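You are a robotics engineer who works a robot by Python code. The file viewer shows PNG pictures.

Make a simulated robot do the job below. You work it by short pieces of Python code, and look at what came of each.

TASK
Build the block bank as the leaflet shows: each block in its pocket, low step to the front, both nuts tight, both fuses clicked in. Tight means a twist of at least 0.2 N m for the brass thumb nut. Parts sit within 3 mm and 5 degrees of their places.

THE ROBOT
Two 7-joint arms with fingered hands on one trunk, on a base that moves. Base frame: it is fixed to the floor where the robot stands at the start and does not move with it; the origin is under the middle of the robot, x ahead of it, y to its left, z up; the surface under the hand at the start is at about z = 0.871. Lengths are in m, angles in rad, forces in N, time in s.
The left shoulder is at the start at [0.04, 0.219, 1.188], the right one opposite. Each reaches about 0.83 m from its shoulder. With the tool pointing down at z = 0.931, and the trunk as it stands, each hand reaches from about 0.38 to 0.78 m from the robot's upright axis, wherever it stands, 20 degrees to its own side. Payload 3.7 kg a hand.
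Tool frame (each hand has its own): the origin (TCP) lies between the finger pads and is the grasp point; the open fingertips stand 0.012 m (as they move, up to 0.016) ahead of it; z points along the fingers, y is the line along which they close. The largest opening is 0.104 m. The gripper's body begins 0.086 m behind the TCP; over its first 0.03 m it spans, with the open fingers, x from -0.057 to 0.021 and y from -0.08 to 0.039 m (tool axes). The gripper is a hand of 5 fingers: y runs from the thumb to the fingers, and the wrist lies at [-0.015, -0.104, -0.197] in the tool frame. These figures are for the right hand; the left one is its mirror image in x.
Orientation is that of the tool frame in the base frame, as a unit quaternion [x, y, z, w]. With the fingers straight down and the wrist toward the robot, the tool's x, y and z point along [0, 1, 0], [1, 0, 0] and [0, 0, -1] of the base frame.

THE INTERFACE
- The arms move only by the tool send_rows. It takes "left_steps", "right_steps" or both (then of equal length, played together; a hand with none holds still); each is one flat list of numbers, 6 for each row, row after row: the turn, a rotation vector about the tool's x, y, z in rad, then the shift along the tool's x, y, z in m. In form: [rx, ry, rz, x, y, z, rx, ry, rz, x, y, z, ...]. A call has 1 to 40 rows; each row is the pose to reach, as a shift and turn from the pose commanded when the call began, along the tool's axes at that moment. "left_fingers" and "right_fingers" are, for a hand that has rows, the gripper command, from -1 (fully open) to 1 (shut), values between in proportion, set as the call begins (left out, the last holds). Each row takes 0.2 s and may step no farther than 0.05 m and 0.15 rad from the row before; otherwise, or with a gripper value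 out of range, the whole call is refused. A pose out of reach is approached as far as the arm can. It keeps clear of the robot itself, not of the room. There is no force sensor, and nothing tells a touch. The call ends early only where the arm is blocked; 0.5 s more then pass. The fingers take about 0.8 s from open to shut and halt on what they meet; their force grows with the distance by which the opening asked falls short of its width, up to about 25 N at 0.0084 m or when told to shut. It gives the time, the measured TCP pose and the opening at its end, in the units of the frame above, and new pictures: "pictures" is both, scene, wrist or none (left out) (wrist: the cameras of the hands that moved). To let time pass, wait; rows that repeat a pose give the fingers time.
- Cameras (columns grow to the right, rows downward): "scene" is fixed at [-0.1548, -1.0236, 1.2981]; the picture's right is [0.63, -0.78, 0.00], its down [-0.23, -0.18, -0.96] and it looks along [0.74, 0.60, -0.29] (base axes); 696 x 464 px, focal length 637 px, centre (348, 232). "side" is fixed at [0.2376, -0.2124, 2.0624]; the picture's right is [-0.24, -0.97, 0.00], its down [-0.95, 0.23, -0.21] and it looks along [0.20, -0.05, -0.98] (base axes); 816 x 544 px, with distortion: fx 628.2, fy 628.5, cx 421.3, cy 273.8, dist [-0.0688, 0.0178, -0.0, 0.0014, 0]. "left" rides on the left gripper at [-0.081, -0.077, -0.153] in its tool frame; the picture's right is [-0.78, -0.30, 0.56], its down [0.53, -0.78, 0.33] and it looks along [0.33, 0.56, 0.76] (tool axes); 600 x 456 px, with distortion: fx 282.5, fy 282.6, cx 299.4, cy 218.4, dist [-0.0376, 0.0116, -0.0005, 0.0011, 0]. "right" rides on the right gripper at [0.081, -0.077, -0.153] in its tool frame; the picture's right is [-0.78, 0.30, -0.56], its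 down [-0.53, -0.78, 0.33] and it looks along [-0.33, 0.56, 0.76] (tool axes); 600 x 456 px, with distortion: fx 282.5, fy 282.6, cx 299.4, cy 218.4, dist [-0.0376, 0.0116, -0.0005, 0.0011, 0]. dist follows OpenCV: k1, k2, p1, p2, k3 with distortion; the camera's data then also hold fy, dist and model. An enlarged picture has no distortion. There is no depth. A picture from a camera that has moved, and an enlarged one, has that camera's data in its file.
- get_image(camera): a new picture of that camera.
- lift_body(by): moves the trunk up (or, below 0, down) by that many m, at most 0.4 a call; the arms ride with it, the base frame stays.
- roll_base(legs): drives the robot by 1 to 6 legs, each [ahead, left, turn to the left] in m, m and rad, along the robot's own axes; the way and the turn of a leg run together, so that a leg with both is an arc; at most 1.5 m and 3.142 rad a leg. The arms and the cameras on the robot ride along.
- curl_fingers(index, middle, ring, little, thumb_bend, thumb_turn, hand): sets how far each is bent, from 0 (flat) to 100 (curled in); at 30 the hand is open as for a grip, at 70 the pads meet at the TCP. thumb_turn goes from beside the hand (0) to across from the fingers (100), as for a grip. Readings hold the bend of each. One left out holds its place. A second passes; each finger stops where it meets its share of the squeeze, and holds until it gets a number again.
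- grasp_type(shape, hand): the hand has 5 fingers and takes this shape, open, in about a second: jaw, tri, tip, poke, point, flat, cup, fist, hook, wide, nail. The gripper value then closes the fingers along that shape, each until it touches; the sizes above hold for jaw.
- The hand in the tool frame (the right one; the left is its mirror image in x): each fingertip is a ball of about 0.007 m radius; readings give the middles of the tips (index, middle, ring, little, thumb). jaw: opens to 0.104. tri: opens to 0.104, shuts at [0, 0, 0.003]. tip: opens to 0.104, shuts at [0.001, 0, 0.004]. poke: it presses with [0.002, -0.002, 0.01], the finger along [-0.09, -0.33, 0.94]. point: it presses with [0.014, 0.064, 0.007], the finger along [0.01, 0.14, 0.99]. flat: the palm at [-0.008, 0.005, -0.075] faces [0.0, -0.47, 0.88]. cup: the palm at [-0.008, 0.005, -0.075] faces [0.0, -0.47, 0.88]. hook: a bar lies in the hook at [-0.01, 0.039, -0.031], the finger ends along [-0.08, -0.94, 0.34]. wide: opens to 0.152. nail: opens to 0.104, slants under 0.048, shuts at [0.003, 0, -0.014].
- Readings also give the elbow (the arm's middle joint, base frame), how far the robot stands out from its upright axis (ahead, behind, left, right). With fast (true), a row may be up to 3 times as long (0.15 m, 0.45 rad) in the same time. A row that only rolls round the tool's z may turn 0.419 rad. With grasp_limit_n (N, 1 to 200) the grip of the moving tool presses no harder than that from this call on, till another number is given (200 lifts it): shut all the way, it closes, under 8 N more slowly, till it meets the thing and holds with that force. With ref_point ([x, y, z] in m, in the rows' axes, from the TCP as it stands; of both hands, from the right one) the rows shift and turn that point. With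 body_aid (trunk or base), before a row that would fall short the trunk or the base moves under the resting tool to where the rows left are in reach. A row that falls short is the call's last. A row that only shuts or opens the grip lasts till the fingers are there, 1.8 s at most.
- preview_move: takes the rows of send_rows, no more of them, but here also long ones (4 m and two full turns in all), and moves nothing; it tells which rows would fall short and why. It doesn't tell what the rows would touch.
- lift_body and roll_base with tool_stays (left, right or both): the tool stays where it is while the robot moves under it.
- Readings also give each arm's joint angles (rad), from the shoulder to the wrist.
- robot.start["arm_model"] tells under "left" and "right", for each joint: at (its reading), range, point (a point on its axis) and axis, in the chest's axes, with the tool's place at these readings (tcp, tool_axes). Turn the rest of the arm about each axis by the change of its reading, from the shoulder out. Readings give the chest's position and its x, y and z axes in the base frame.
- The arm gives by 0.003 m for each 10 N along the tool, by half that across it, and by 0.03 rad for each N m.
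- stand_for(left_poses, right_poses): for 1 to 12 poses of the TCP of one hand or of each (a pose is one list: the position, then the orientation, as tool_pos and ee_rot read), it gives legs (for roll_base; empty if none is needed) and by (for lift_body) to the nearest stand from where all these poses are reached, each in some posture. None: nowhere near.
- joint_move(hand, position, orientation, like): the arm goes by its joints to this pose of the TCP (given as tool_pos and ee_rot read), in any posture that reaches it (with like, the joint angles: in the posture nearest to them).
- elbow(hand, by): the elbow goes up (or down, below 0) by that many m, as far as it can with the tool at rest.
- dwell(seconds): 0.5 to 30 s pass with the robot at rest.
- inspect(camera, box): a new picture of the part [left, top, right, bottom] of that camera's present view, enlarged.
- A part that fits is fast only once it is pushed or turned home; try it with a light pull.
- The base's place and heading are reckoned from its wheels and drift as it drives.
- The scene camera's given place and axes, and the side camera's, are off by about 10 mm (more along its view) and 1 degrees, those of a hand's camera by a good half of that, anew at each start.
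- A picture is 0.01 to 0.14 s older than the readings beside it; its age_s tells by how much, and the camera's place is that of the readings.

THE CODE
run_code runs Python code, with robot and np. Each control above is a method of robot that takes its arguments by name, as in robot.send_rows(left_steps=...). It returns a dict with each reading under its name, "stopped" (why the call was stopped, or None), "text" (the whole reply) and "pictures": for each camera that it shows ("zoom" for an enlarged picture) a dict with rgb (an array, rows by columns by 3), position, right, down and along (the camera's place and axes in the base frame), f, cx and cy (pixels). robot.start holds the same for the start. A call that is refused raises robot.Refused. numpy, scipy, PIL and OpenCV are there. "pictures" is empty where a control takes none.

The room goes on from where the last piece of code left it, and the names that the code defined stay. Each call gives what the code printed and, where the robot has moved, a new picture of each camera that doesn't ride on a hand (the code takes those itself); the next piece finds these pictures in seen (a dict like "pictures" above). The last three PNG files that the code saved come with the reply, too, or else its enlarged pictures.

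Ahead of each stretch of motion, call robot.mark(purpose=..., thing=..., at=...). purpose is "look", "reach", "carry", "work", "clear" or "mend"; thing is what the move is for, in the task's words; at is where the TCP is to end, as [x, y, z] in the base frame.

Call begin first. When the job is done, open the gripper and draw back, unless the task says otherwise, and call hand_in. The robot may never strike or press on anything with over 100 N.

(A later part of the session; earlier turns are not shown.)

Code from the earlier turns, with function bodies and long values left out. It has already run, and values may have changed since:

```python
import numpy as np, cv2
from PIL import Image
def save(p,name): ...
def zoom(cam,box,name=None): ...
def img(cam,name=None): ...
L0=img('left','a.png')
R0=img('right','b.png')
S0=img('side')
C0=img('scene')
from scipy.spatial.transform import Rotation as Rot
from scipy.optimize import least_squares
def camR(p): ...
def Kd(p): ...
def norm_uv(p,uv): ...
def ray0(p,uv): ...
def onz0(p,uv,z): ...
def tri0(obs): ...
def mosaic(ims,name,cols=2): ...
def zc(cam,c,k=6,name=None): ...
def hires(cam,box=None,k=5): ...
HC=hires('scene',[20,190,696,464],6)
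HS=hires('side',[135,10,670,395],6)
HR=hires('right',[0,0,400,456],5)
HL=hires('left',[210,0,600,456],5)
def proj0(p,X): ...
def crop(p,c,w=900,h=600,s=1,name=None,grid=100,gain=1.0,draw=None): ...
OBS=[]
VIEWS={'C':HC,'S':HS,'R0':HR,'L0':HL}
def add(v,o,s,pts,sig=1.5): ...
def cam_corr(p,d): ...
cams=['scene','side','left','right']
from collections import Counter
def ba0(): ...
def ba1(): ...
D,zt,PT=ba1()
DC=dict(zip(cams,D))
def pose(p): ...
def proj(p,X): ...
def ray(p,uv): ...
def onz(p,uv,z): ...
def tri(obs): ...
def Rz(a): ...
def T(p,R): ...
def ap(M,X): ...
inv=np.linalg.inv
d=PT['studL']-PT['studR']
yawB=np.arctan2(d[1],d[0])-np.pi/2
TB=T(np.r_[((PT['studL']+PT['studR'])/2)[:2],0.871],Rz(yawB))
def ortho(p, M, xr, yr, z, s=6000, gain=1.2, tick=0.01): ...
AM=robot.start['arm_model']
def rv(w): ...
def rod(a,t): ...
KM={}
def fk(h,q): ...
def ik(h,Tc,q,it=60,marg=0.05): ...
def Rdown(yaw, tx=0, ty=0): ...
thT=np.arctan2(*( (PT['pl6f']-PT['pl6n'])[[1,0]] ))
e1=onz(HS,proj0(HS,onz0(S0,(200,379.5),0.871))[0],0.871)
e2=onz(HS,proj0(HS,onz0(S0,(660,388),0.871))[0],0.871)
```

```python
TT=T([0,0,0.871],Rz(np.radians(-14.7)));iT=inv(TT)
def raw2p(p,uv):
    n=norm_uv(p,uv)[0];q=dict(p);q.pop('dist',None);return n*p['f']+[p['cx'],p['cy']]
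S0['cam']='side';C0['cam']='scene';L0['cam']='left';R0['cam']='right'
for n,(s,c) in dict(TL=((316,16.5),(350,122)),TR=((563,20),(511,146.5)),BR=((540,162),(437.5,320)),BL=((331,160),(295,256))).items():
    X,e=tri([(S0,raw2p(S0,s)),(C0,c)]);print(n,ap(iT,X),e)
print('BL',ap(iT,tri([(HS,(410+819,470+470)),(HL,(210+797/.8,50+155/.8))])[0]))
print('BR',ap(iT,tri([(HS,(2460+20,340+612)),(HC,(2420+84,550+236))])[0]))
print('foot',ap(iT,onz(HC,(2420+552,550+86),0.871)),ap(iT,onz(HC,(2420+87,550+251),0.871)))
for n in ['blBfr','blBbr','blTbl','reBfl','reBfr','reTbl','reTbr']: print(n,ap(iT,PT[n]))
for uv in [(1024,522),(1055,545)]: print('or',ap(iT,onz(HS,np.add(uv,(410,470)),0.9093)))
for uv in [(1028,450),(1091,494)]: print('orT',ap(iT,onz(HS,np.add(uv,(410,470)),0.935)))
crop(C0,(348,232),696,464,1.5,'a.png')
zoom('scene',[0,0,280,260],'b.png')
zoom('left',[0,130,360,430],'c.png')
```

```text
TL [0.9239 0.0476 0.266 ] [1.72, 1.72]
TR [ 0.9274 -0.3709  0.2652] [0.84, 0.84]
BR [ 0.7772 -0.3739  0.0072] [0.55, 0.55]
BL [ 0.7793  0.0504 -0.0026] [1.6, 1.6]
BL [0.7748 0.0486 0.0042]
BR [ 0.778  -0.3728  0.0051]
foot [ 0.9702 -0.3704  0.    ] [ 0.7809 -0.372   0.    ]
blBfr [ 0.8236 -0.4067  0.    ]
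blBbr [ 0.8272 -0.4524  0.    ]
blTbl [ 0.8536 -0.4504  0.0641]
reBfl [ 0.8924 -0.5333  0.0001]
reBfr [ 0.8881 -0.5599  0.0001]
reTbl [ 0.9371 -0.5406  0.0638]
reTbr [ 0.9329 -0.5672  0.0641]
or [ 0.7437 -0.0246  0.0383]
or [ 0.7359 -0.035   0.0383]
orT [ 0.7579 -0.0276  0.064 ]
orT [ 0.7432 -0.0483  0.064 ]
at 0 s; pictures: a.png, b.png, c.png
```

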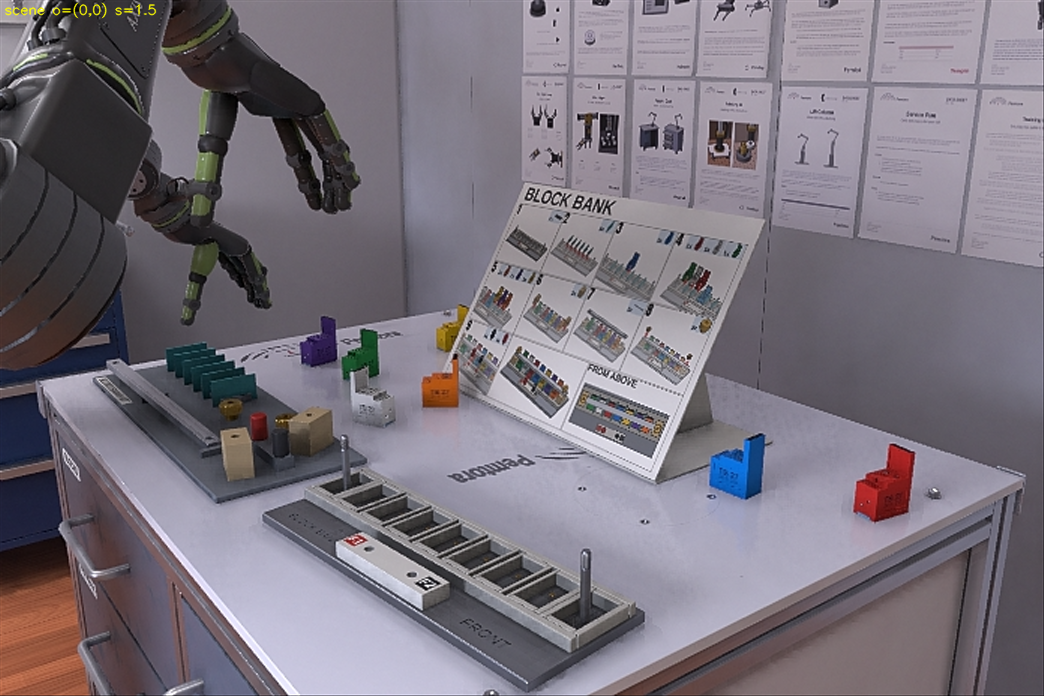

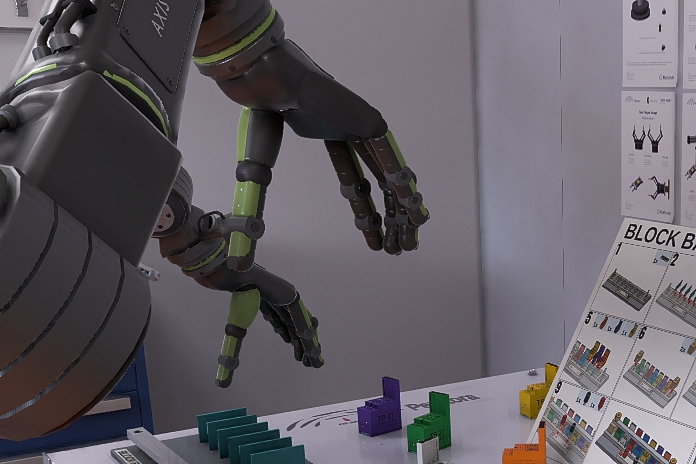

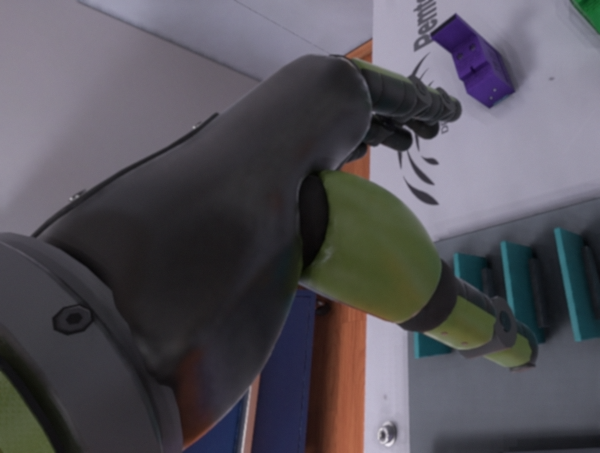

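```python
from scipy.spatial.transform import Slerp
rad=np.radians
ST=dict(robot.start)
def tool(h,s=None):
    s=s or ST;return T(s[h+'_tool_pos'],Rot.from_quat(s[h+'_ee_rot']).as_matrix())
def row(T0,T1):
    M=inv(T0)@T1;return list(Rot.from_matrix(M[:3,:3]).as_rotvec())+list(M[:3,3])
def interp(A,B,ds=0.04,da=0.12,n=None):
    w=Rot.from_matrix(A[:3,:3].T@B[:3,:3]).as_rotvec()
    n=n or max(1,int(np.ceil(max(np.linalg.norm(B[:3,3]-A[:3,3])/ds,np.linalg.norm(w)/da))))
    return [T(A[:3,3]+(B[:3,3]-A[:3,3])*k/n,A[:3,:3]@rv(w*k/n)) for k in range(1,n+1)]
def stance(u,v,hd): # robot frame in world
    M=TT@T([u,v,0],Rz(rad(hd)));M[2,3]=0;return M
def PTb(u,v,z,hd,tx=0,ty=0): return TT@T([u,v,z],Rdown(rad(hd),rad(tx),rad(ty)))
def PB(x,y,z,hd,tx=0,ty=0): return TB@T([x,y,z],Rdown(rad(hd),rad(tx),rad(ty)))
def pv(h,poses,st=np.eye(4),show=True):
    T0=tool(h);rows=[]
    for P in poses: rows+=row(T0,inv(st)@P)
    r=robot.preview_move(**{h+'_steps':[float(x) for x in rows]})
    if show: print(r['text'])
    return r
S1=stance(0,-0.176,-22)
r=pv('left',[PTb(0.512,0.295,0.08,-90),PTb(0.512,0.295,0.032,-90),PTb(0.512,0.295,0.11,-90),PB(0,-0.1,0.11,-90),PB(0,-0.1,0.038,-90)],S1);print(r.keys())
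S2=stance(0,-0.45,70)
r=pv('right',[PTb(0.8387,-0.4285,0.12,94.5),PTb(0.8387,-0.4285,0.024,94.5),PTb(0.8387,-0.4285,0.12,94.5),PB(0,0,0.12,180),PB(0,0,0.036,180)],S2)
r=pv('right',[PTb(0.912,-0.55,0.12,-9),PTb(0.912,-0.55,0.024,-9),PTb(0.912,-0.55,0.12,-9),PB(0,0.04,0.12,0),PB(0,0.04,0.036,0)],S2)
r=pv('right',[PTb(0.63,-0.03,0.12,113),PTb(0.63,-0.03,0.024,113),PTb(0.63,-0.03,0.12,113),PB(0,0.08,0.12,0),PB(0,0.08,0.036,0)],S2)
```

```text
every row is in reach
left fingertips at the last pose, as now bent (base frame): [[0.629, -0.134, 0.906], [0.644, -0.127, 0.905], [0.66, -0.119, 0.91], [0.671, -0.109, 0.929], [0.577, -0.029, 0.907]]
dict_keys(['stopped', 'text', 'every row is in reach', 'left fingertips at the last pose, as now bent (base frame)', 'pictures'])
right hand would fall short: row 1, 2, 3, 4 (row 1: the arm is stretched; short by 0.031 m and 0.035 rad; another posture of the arm reaches the last pose; with body_aid the robot looks for a place from which the rows are in reach)
right fingertips at the last pose, as now bent (base frame): [[0.21, -0.414, 0.904], [0.224, -0.405, 0.903], [0.239, -0.398, 0.907], [0.254, -0.393, 0.926], [0.268, -0.515, 0.905]]
right hand would fall short: row 4 (row 4: joint 4 at its end (1 is at the shoulder); short by 0.007 m and 0.0 rad; another posture of the arm reaches the last pose; with body_aid the robot looks for a place from which the rows are in reach)
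right fingertips at the last pose, as now bent (base frame): [[0.309, -0.494, 0.905], [0.294, -0.502, 0.904], [0.279, -0.51, 0.907], [0.265, -0.515, 0.926], [0.25, -0.392, 0.905]]
every row is in reach
right fingertips at the last pose, as now bent (base frame): [[0.345, -0.475, 0.905], [0.33, -0.484, 0.904], [0.315, -0.492, 0.908], [0.3, -0.497, 0.926], [0.286, -0.374, 0.905]]
at 0 s; pictures: scene, side
```

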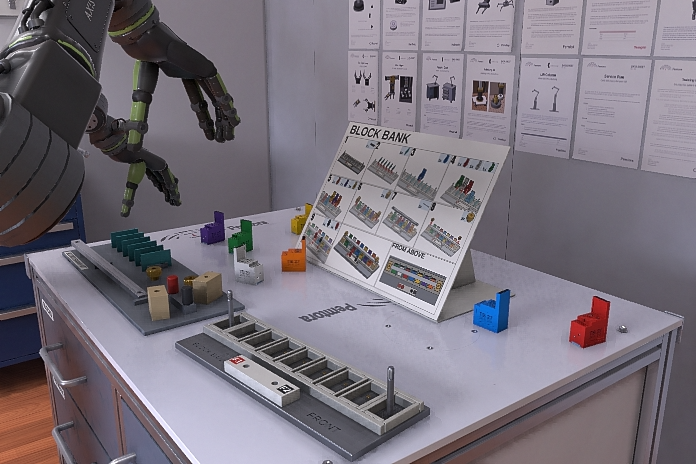

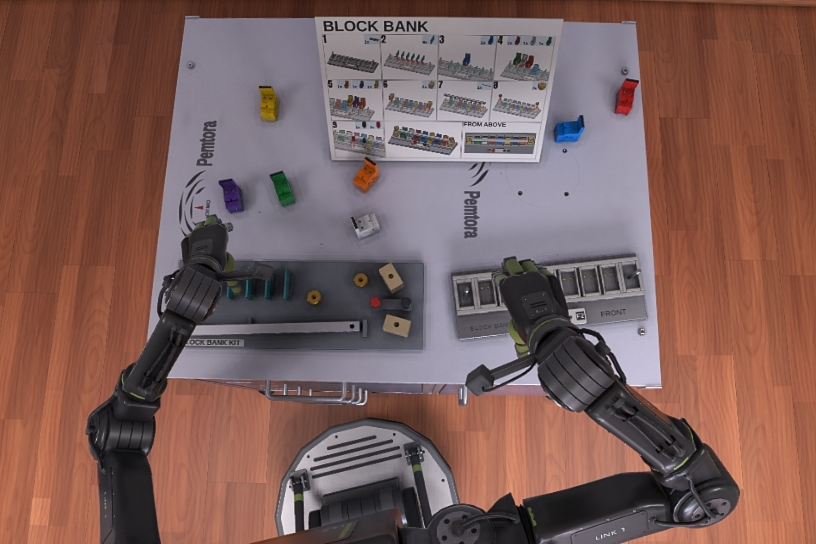

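```python
for st in [(0.045,-0.52,78),(0.045,-0.55,90)]:
  S2=stance(*st);print(st)
  for ty in (0,6):
    r=pv('right',[PTb(0.8387,-0.4285,0.10,94.5,0,-ty),PTb(0.8387,-0.4285,0.024,94.5,0,-ty),PTb(0.8387,-0.4285,0.10,94.5,0,-ty),PTb(0.68,-0.40,0.11,140,0,-ty),PB(0,0,0.11,180,0,-ty),PB(0,0,0.036,180,0,-ty)],S2,False);print(r['text'].split('\n')[0])
  r=pv('right',[PTb(0.912,-0.55,0.12,-9),PTb(0.912,-0.55,0.024,-9),PTb(0.912,-0.55,0.12,-9),PB(0,0.04,0.12,0),PB(0,0.04,0.036,0)],S2,False);print(r['text'].split('\n')[0])
  r=pv('right',[PTb(0.63,-0.03,0.12,113),PTb(0.63,-0.03,0.024,113),PTb(0.63,-0.03,0.12,113),PB(0,0.08,0.12,0),PB(0,0.08,0.036,0)],S2,False);print(r['text'].split('\n')[0])
print(ap(iT,PTb(0.8387,-0.4285,0.024,94.5,0,-6)@[-0.015,-0.104,-0.197,1])if 0 else ap(iT,ap(PTb(0.8387,-0.4285,0.024,94.5,0,-6),[-0.015,-0.104,-0.197])))
zoom('right',[0,180,360,456],'a.png');zoom('side',[240,360,560,544],'b.png');zoom('right',[300,230,600,456],'c.png')
```

```text
(0.045, -0.52, 78)
every row is in reach
every row is in reach
right hand would fall short: row 4, 5 (row 4: joint 4 at its end (1 is at the shoulder); short by 0.042 m and 0.035 rad; another posture of the arm reaches the last pose; with body_aid the robot looks for a place from which the rows are in reach)
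every row is in reach
(0.045, -0.55, 90)
every row is in reach
every row is in reach
right hand would fall short: row 4, 5 (row 4: joint 4 at its end (1 is at the shoulder); short by 0.057 m and 0.035 rad; the last pose is in reach with the trunk moved by -0.2 m; with body_aid the robot looks for a place from which the rows are in reach)
every row is in reach
[ 0.8412 -0.5326  0.2215]
at 0 s; pictures: scene, side, a.png, b.png, c.png
```

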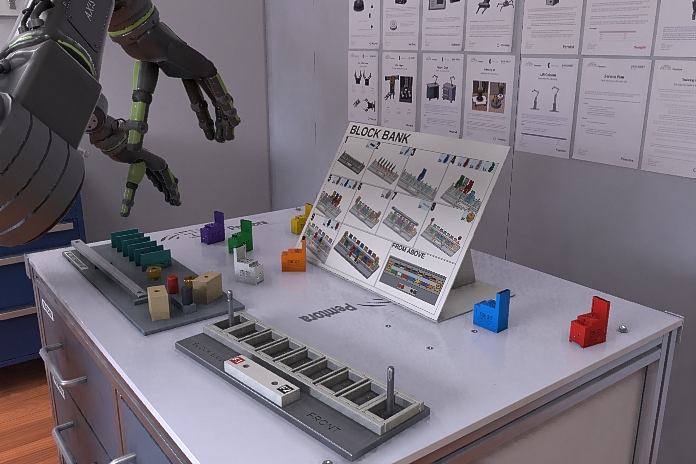

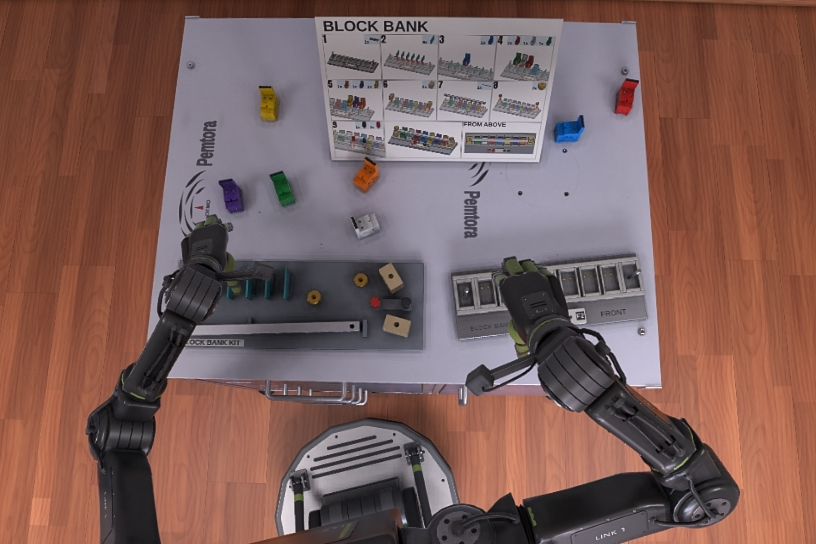

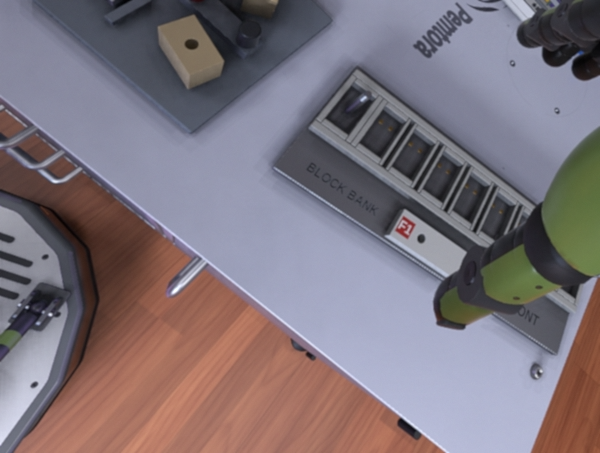

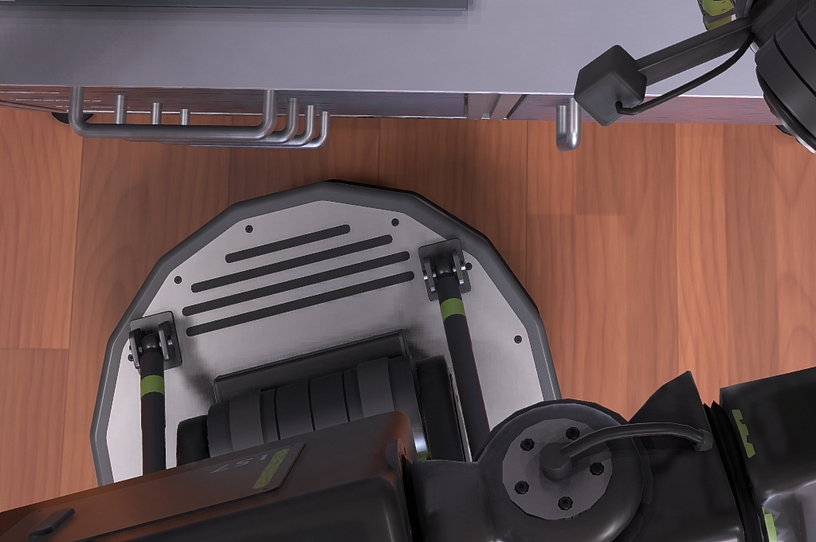

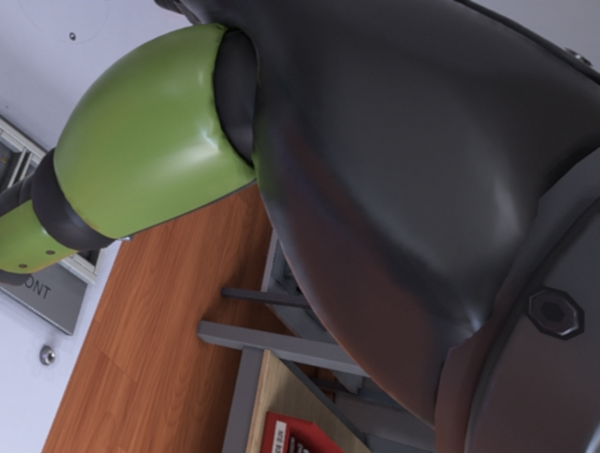

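```python
for uv,zs in [((300,398),(0.8,0.75)),((358,403),(0.3,0.2,0.15)),((462,405),(0.75,0.6)),((368,418),(0.2,0.3)),((420,437),(0.2,0.3)),((458,505),(0.2,0.3))]:
    print(uv,[ap(iT,onz(S0,raw2p(S0,uv),z))[:2] for z in zs])
print(ap(iT,tri([(S0,raw2p(S0,(462,405))),(R0,raw2p(R0,(102,357)))])[0]))
print([ap(iT,onz(R0,raw2p(R0,uv),0.03))[:2] for uv in [(178,393),(245,443),(400,396),(412,378)]],[ap(iT,onz(R0,raw2p(R0,uv),0.25))[:2] for uv in [(55,380),(40,320),(20,450)]])
def leg(A,B):
    M=inv(A)@B;th=np.arctan2(M[1,0],M[0,0])
    V=np.eye(2) if abs(th)<1e-6 else np.array([[np.sin(th),-(1-np.cos(th))],[1-np.cos(th),np.sin(th)]])/th
    return [float(x) for x in np.r_[np.linalg.solve(V,M[:2,3]),th]]
S1=stance(-0.02,-0.165,-27);print(leg(np.eye(4),S1))
r=pv('left',[PTb(0.512,0.295,0.08,-90),PTb(0.512,0.295,0.032,-90),PTb(0.512,0.295,0.11,-90),PB(0,-0.1,0.11,-90),PB(0,-0.1,0.038,-90)],S1)
```

```text
(300, 398) [array([0.3013, 0.0993]), array([0.3022, 0.1089])]
(358, 403) [array([0.3003, 0.034 ]), array([0.3016, 0.0442]), array([0.3022, 0.0492])]
(462, 405) [array([ 0.2948, -0.2257]), array([ 0.2967, -0.2349])]
(368, 418) [array([0.2593, 0.0135]), array([0.2603, 0.005 ])]
(420, 437) [array([ 0.2084, -0.1386]), array([ 0.2122, -0.139 ])]
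(458, 505) [array([ 0.0217, -0.2497]), array([ 0.0355, -0.2441])]
[ 0.297  -0.2393 -0.3282]
[array([ 0.3363, -0.5646]), array([ 0.3434, -0.9216]), array([ 0.9897, -1.6819]), array([ 1.1397, -1.7406])] [array([ 0.1854, -0.206 ]), array([ 0.2652, -0.0581]), array([ 0.0487, -0.2704])]
[-0.002257656305107693, -0.16991849546462898, -0.7278022980816354]
every row is in reach
left fingertips at the last pose, as now bent (base frame): [[0.661, -0.08, 0.907], [0.676, -0.071, 0.906], [0.69, -0.062, 0.91], [0.701, -0.051, 0.929], [0.6, 0.021, 0.907]]
at 0 s; pictures: scene, side
```

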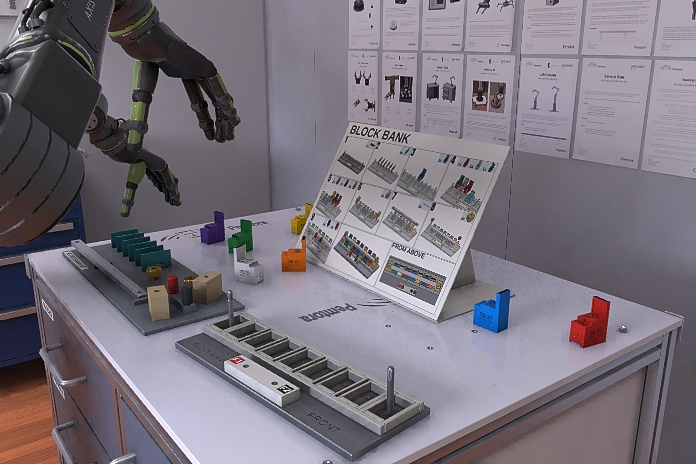

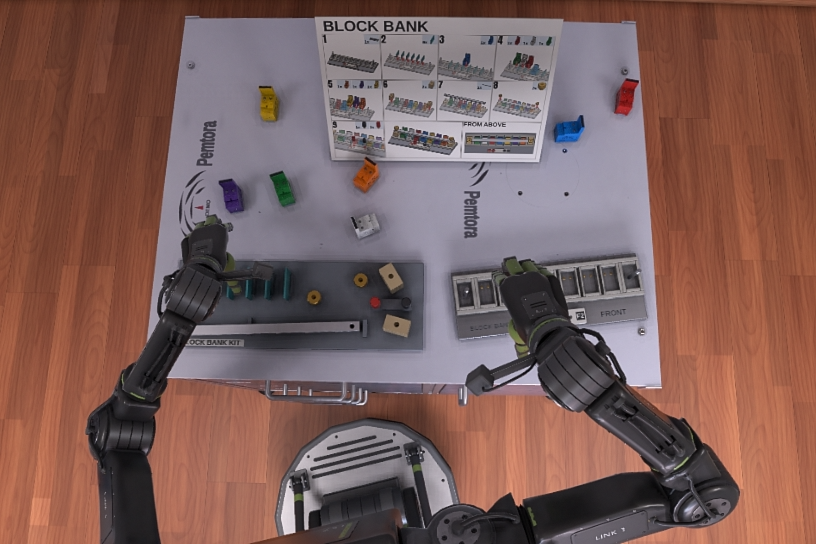

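```python
LOG=[]
def upd(r,show=False):
    global ST
    for k,v in r.items():
        if k not in('pictures','text'): ST[k]=v
    if r.get('stopped'): print('STOPPED',r['stopped'])
    if show: print(r['text'])
    return r
pc=(PT['pl6f']+PT['pl6n'])/2
robot.mark(purpose='reach',thing='separator plate',at=[float(pc[0]),float(pc[1]),0.903])
r=upd(robot.roll_base(legs=[leg(np.eye(4),S1)],tool_stays='left'),True)
r=upd(robot.grasp_type(shape='tri',hand='left'),True)
img('left','a.png')
```

```text
t: 6.4
left_tool_pos: [0.5769, 0.0449, 0.98]
left_ee_rot: [0.712, 0.702, -0.003, 0.001]
left_finger_gap: 0.1036
left_shape: jaw
left_bend: [30.0, 30.0, 30.0, 30.0, 30.0, 97.0]
left_fingertips: [[-0.0053, 0.0579, 0.0026], [0.011, 0.0584, 0.0038], [0.0279, 0.0613, 0.0002], [0.043, 0.0564, -0.0183], [0.0001, -0.0588, 0.0013]]
left_joint angles: [-0.337, 0.963, 0.84, 1.99, 0.768, -1.609, 0.546]
left_elbow: [0.2673, 0.2062, 1.0262]
right_tool_pos: [-0.0643, -0.6499, 1.1817]
right_ee_rot: [0.916, 0.4, 0.0, -0.002]
right_finger_gap: 0.1038
right_shape: jaw
right_bend: [30.0, 30.0, 30.0, 30.0, 30.0, 97.0]
right_fingertips: [[0.006, 0.0579, 0.0031], [-0.0102, 0.0593, 0.0043], [-0.0272, 0.0593, -0.0006], [-0.0426, 0.0567, -0.0189], [-0.0004, -0.0587, 0.0022]]
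right_joint angles: [0.841, 1.583, -0.058, 2.196, 1.662, -1.676, 0.63]
right_elbow: [-0.39, -0.5841, 1.204]
trunk travel left (down, up): [-0.426, 0.046]
robot x, y, heading: [-0.0625, -0.1537, -0.748]
stands out: [0.41, 0.327, 0.66, 0.602]
chest position: [-0.0625, -0.155, 1.1878]
chest axes: [[0.7347, -0.6784, -0.0002], [0.6784, 0.7347, 0.0], [0.0001, -0.0001, 1.0]]
t: 7.3
left_tool_pos: [0.577, 0.045, 0.98]
left_ee_rot: [0.713, 0.701, -0.003, 0.001]
left_finger_gap: 0.1022
left_shape: tri
left_bend: [31.0, 30.0, 92.0, 92.0, 30.0, 97.0]
left_fingertips: [[-0.0091, 0.0576, 0.0028], [0.0093, 0.0591, 0.0034], [0.0246, -0.008, -0.0498], [0.0369, -0.0067, -0.0545], [0.0001, -0.0588, 0.0013]]
left_joint angles: [-0.337, 0.965, 0.84, 1.991, 0.768, -1.609, 0.548]
left_elbow: [0.2673, 0.2062, 1.0262]
right_tool_pos: [-0.0641, -0.6496, 1.1819]
right_ee_rot: [0.916, 0.4, 0.0, -0.002]
right_finger_gap: 0.1038
right_shape: jaw
right_bend: [30.0, 30.0, 30.0, 30.0, 30.0, 97.0]
right_fingertips: [[0.006, 0.0579, 0.0031], [-0.0102, 0.0593, 0.0043], [-0.0272, 0.0593, -0.0006], [-0.0426, 0.0567, -0.0189], [-0.0004, -0.0587, 0.0022]]
right_joint angles: [0.841, 1.583, -0.058, 2.196, 1.662, -1.676, 0.63]
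right_elbow: [-0.39, -0.5841, 1.204]
trunk travel left (down, up): [-0.426, 0.046]
robot x, y, heading: [-0.0624, -0.1537, -0.748]
stands out: [0.41, 0.327, 0.644, 0.602]
chest position: [-0.0624, -0.1547, 1.1878]
chest axes: [[0.7348, -0.6783, 0.0], [0.6783, 0.7348, -0.0003], [0.0002, 0.0002, 1.0]]
at 7 s; pictures: scene, side, a.png
```

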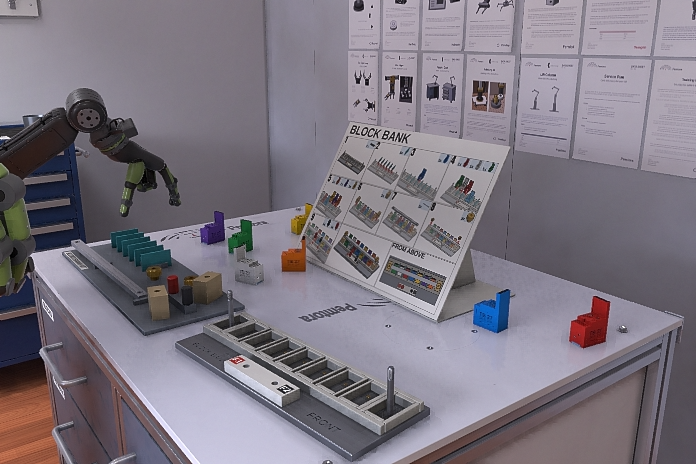

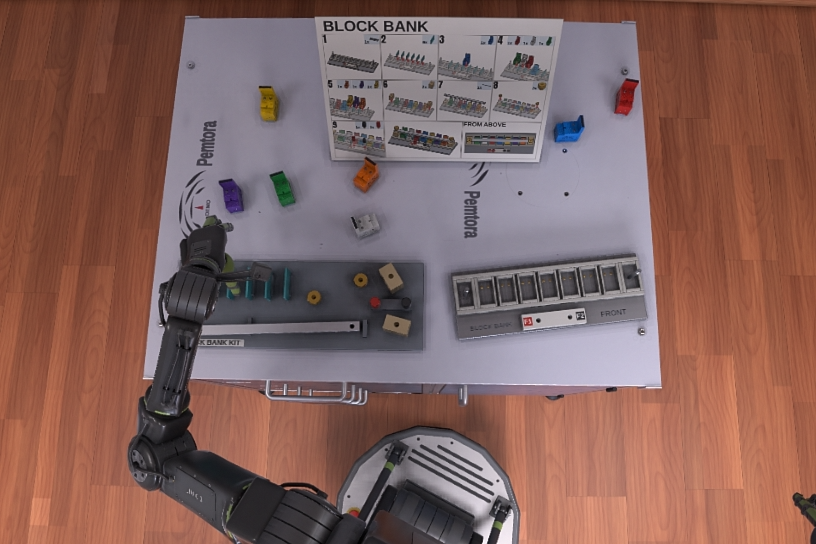

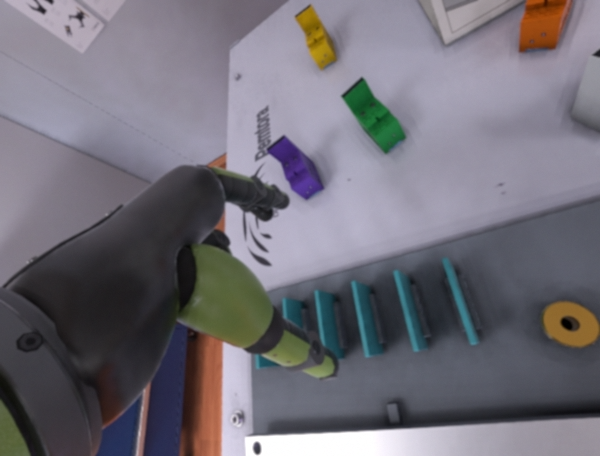

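```python
HS1=hires('side',[135,10,670,395],6)
HL1=hires('left',[210,0,600,456],4);HL1['tool']=tool('left');HL1['k']=1
HL0=HL
def gray(p):
    if 'g' not in p: p['g']=cv2.cvtColor(p['rgb'],cv2.COLOR_RGB2GRAY).astype(np.float32)
    return p['g']
im=ortho(HS1,TT,(0.31,1.05),(-0.62,0.40),0.0,1300,tick=0.05);Image.fromarray(im).save('a.png')
Image.fromarray(ortho(HS1,TB,(-0.09,0.055),(-0.19,0.19),0.012,3600)).save('b.png')
```

```text
at 7 s; pictures: a.png, b.png
```

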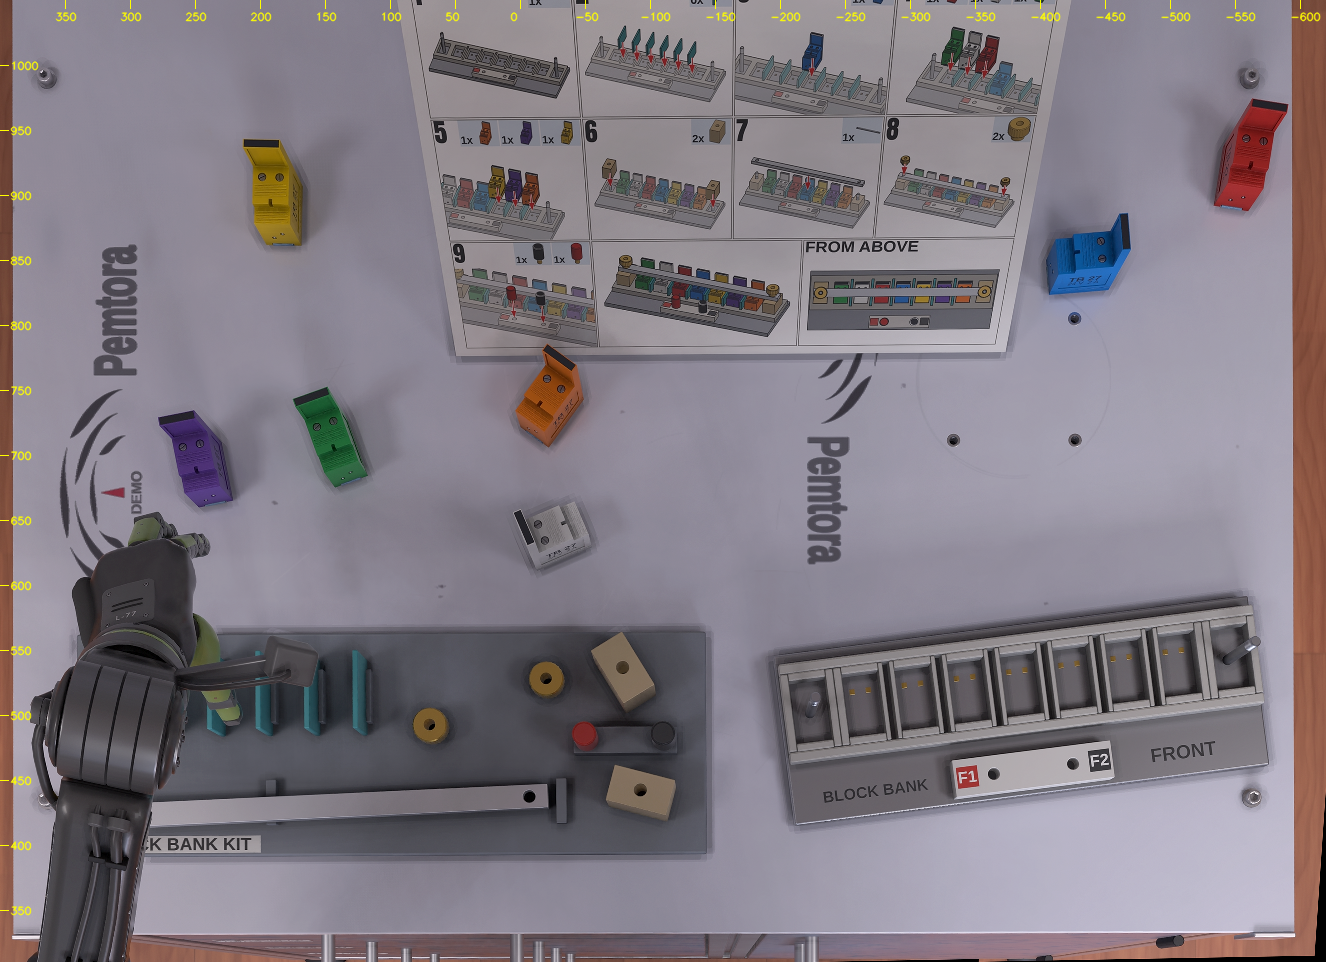

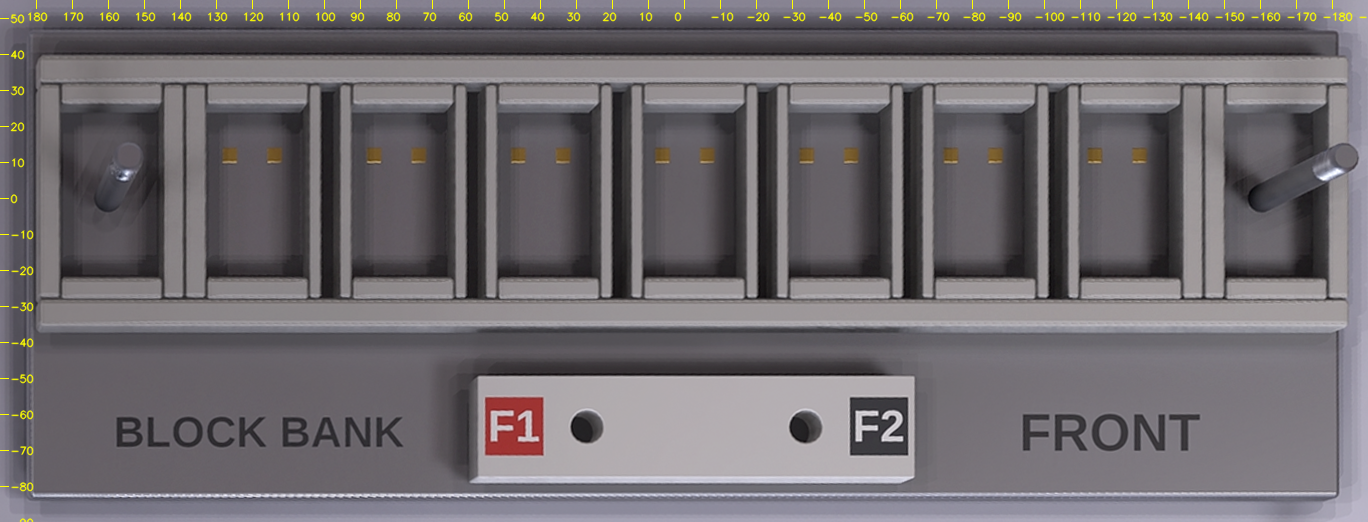

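```python
RES=0.0002
def rect(p,X,e1,e2,n,res=RES):
    g=(np.arange(2*n+1)-n)*res;A,B=np.meshgrid(g,g)
    P=X+A.reshape(-1,1)*e1+B.reshape(-1,1)*e2
    o,R=pose(p)
    if ((P[[0,-1]]-o)@R[:,2]).min()<0.03: return None
    uv=proj(p,P).astype(np.float32);H,W=p['rgb'].shape[:2]
    c=uv[len(uv)//2]
    if c[0]<10 or c[1]<10 or c[0]>W-10 or c[1]>H-10: return None
    return cv2.remap(gray(p),uv[:,0].reshape(A.shape),uv[:,1].reshape(A.shape),cv2.INTER_LINEAR,borderMode=cv2.BORDER_REPLICATE)
LM={}
def addlm(name,X,hs,grp,e1=None,e2=None,src=None):
    src=src or HS1
    e1=TT[:3,0] if e1 is None else e1;e2=TT[:3,1] if e2 is None else e2
    LM[name]=dict(X=np.array(X,float),e1=e1,e2=e2,n=int(hs/RES),grp=grp,src=src,uv=proj(src,X)[0]);LM[name]['t']=rect(src,LM[name]['X'],e1,e2,LM[name]['n'])
for i in range(7):
    for j,dy in enumerate((0.006,-0.006)): addlm(f'pad{i}{j}',ap(TB,[0.0118,0.12-0.04*i+dy,0.0122]),0.0038,'pad',TB[:3,0],TB[:3,1])
for i,y in enumerate(np.r_[np.arange(0.152,0.08,-0.0115),np.arange(-0.099,-0.14,-0.0098)]): addlm(f'txt{i}',ap(TB,[-0.065,y,0.0115]),0.007,'txt',TB[:3,0],TB[:3,1])
for n,y in (('lF1',0.05),('lF2',-0.05)): addlm(n,ap(TB,[-0.065,y,0.026]),0.009,'fb',TB[:3,0],TB[:3,1])
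k=0
for u,v in [(u,-0.236) for u in np.arange(0.622,0.715,0.0145)]+[(0.735,-0.25),(0.755,-0.255),(0.765,-0.24)]+[(u,0.311) for u in np.arange(0.768,0.86,0.0145)]+[(0.669,0.312),(0.66,0.296),(0.68,0.296),(0.742,0.312),(0.72,0.32),(0.705,0.305),(0.70,0.33)]:
    addlm(f'logo{k}',ap(TT,[u,v,0]),0.011,'tb');k+=1
for n in ['t1','t2','t3']: addlm(n,PT[n],0.007,'tb')
for k,(u,v) in enumerate([(0.596,0.062),(0.6635,0.189),(0.586,-0.404),(0.733,-0.078),(0.754,-0.295)]): addlm(f'dot{k}',ap(TT,[u,v,0]),0.006,'tb')
for k,v in enumerate(np.arange(0.206,0.275,0.012)): addlm(f'kit{k}',ap(TT,[0.401,v,0.006]),0.008,'kit')
l0=ap(TT,[0.7765,0,0.0045]);le2=TT[:3,1];le1=TT[:3,:3]@np.array([0.5,0,0.866])
g=rect(HS1,l0+le1*0.15-le2*0.16,le1,le2,400,0.0005);m=np.zeros(g.shape,np.uint8);m[12:-12,130:680]=255
cs=cv2.goodFeaturesToTrack(cv2.GaussianBlur(g,(0,0),2),70,0.03,45,mask=m,blockSize=15).reshape(-1,2)
for k,c in enumerate(cs): addlm(f'lf{k}',l0+le1*(0.15+(c[0]-400)*0.0005)+le2*(-0.16+(c[1]-400)*0.0005),0.010,'lf',le1,le2)
def match(p,srch=0.003,thr=0.75,grps=None,skip=()):
    out={}
    for n,l in LM.items():
        if (grps and l['grp'] not in grps) or n in skip or l['t'] is None: continue
        m=int(srch/RES);w=rect(p,l['X'],l['e1'],l['e2'],l['n']+m)
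        if w is None: continue
        u=proj(p,[l['X'],l['X']+l['e1']*RES,l['X']+l['e2']*RES]);sv=np.linalg.svd(u[1:]-u[0])[1]
        if sv[1]<0.12: continue
        s=max(1.2,0.6/sv[1]);w=cv2.GaussianBlur(w,(0,0),max(1.0,s*0.6));t=cv2.GaussianBlur(l['t'],(0,0),s*0.8)
        c=cv2.matchTemplate(w,t,cv2.TM_CCOEFF_NORMED);j,i=np.unravel_index(c.argmax(),c.shape)
        if c[j,i]<thr or min(i,j)<1 or max(i,j)>2*m-1: continue
        di=0.5*(c[j,i-1]-c[j,i+1])/(c[j,i-1]-2*c[j,i]+c[j,i+1]-1e-9);dj=0.5*(c[j-1,i]-c[j+1,i])/(c[j-1,i]-2*c[j,i]+c[j+1,i]-1e-9)
        out[n]=proj(p,l['X']+l['e1']*(i+di-m)*RES+l['e2']*(j+dj-m)*RES)[0]
    return out
for v in VIEWS:
    if v!='S':
        VIEWS[v]['m']=match(VIEWS[v]);print(v,len(VIEWS[v]['m']),Counter(LM[n]['grp'] for n in VIEWS[v]['m']))
        print({g:np.round(np.median([VIEWS[v]['m'][n]-proj(VIEWS[v],LM[n]['X'])[0] for n in VIEWS[v]['m'] if LM[n]['grp']==g],axis=0),1) for g in set(LM[n]['grp'] for n in VIEWS[v]['m'])})
```

```text
C 70 Counter({'lf': 36, 'tb': 20, 'txt': 11, 'fb': 2, 'pad': 1})
{'pad': array([-4.5, -1.9]), 'fb': array([-1.2, -1.4]), 'txt': array([-1.4, -3.7]), 'lf': array([-2.2, -2.8]), 'tb': array([-0.5, -0. ])}
R0 89 Counter({'lf': 53, 'tb': 17, 'pad': 9, 'txt': 9, 'fb': 1})
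{'pad': array([0.2, 0.1]), 'fb': array([ 0.2, -0.3]), 'txt': array([ 0.6, -0.4]), 'lf': array([ 0.6, -1. ]), 'tb': array([-0.1, -0. ])}
L0 8 Counter({'tb': 8})
{'tb': array([-1.5, -1.4])}
at 7 s; pictures: none, as the robot has not moved
```

```python
VIEWS['S1']=HS1
def nxy(p,uv): return np.array([(uv[0]-p['cx'])/p['f'],(uv[1]-p['cy'])/p['f']])
def ba2():
    ob=[o for o in OBS if o[1] in PT];pts=dict(PT)
    for n,l in LM.items():
        k=[v for v in ('C','R0','L0') if n in VIEWS[v]['m'] and np.linalg.norm(VIEWS[v]['m'][n]-proj(VIEWS[v],l['X'])[0])<9]
        pts['#'+n]=l['X'];ob.append(('S1','#'+n,nxy(HS1,l['uv']),HS1['f']/0.3))
        for v in k: ob.append((v,'#'+n,nxy(VIEWS[v],VIEWS[v]['m'][n]),VIEWS[v]['f']/0.7))
    names=list(pts);ix={n:i for i,n in enumerate(names)}
    ci=np.array([cams.index(VIEWS[o[0]]['cam']) for o in ob]);pi=np.array([ix[o[1]] for o in ob]);xy=np.array([o[2] for o in ob]);w=np.array([o[3] for o in ob])
    G=['tb','pad','txt','fb','kit'];gi={g:[ix['#'+n] for n in LM if LM[n]['grp']==g] for g in G+['lf']}
    gi['tb']+=[ix[n] for n in ['t1','t2','t3','td1','td2','td3','reBfl','reBfr','blBfr','blBbr']]
    sg=np.array([[.007,.007,.012,.012,.012,.012]]*2+[[.004,.004,.006,.007,.007,.007]]*2)
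    cv=[HC,HS,HL0,HR]
    def res(x):
        D=x[:24].reshape(4,6);X=x[32:].reshape(-1,3);cp=[cam_corr(p,d) for p,d in zip(cv,D)]
        O=np.array([c[0] for c in cp])[ci];R=np.array([c[1] for c in cp])[ci]
        q=np.einsum('ni,nij->nj',X[pi]-O,R);r=[((q[:,:2]/q[:,2:]-xy)*w[:,None]).ravel(),(D/sg).ravel()]
        for k,g in enumerate(G): r.append((X[gi[g],2]-x[24+k])/0.0001)
        Y=ap(iT,X[gi['lf']]);r.append((Y[:,0]-x[29]-x[30]*Y[:,2]-x[31]*Y[:,1])/0.0001)
        r.append([(x[24]-0.871)/0.0003,(x[28]-0.877)/0.001,(np.linalg.norm(X[ix['studL']]-X[ix['studR']])-0.32)/0.0003,(np.linalg.norm(X[ix['#pad00']]-X[ix['#pad60']])-0.24)/0.002])
        return np.concatenate(r)
    s=least_squares(res,np.r_[np.ravel([DC[c] for c in cams]),0.871,0.883,0.883,0.897,0.877,0.774,0.577,0,np.ravel([pts[n] for n in names])],loss='soft_l1',x_scale=0.001,max_nfev=30)
    r=s.fun[:2*len(ob)].reshape(-1,2);print('rms',np.sqrt((r**2).mean()),[(o[0],o[1],np.round(e,1)) for o,e in zip(ob,r) if np.abs(e).max()>2.5],s.x[24:32])
    for c,d in zip(cams,s.x[:24].reshape(4,6)): DC[c]=d
    for n,X in zip(names,s.x[32:].reshape(-1,3)):
        if n[0]=='#': LM[n[1:]]['X']=X
        else: PT[n]=X
for rep in range(2):
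    ba2()
    for l in LM.values(): l['t']=rect(l['src'],l['X'],l['e1'],l['e2'],l['n'])
    for v in ('C','R0','L0'): VIEWS[v]['m']=match(VIEWS[v],0.002)
print(DC)
d=PT['studL']-PT['studR'];yawB=np.arctan2(d[1],d[0])-np.pi/2
TB=T(np.r_[((PT['studL']+PT['studR'])/2)[:2],0.871],Rz(yawB));iB=inv(TB);print(TB[:3,3],np.degrees(yawB),np.linalg.norm(d))
mosaic([ortho(HS1,TB,(-0.04,0.04),(-0.19,0.0),0.0238,7000),ortho(HC,TB,(-0.04,0.04),(-0.19,0.0),0.0238,7000)],'a.png',1)
mosaic([ortho(HS1,TB,(-0.04,0.04),(0.0,0.19),0.0238,7000),ortho(HR,TB,(-0.04,0.04),(0.0,0.19),0.0238,7000)],'b.png',1)
```

```text
rms 0.3331556355346122 [('C', '#pad30', array([ 4.1, -0.1]))] [ 0.871   0.8837  0.8835  0.8974  0.877   0.7711  0.5784 -0.0081]
rms 0.347863009398895 [('C', '#pad30', array([ 4.6, -0.1]))] [ 0.871   0.8837  0.8835  0.8974  0.877   0.7711  0.5785 -0.0081]
{'scene': array([0.0046, 0.0025, 0.0064, 0.0057, 0.0047, 0.0012]), 'side': array([-0.0009,  0.0063, -0.0032,  0.0073, -0.001 , -0.0002]), 'left': array([ 0.0032, -0.0006, -0.0023, -0.0043,  0.0042,  0.0074]), 'right': array([-0.0035, -0.002 ,  0.0025, -0.0031, -0.0035, -0.0038])}
[ 0.4061 -0.5007  0.871 ] -7.394793900106612 0.32003630879863376
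at 7 s; pictures: a.png, b.png
```

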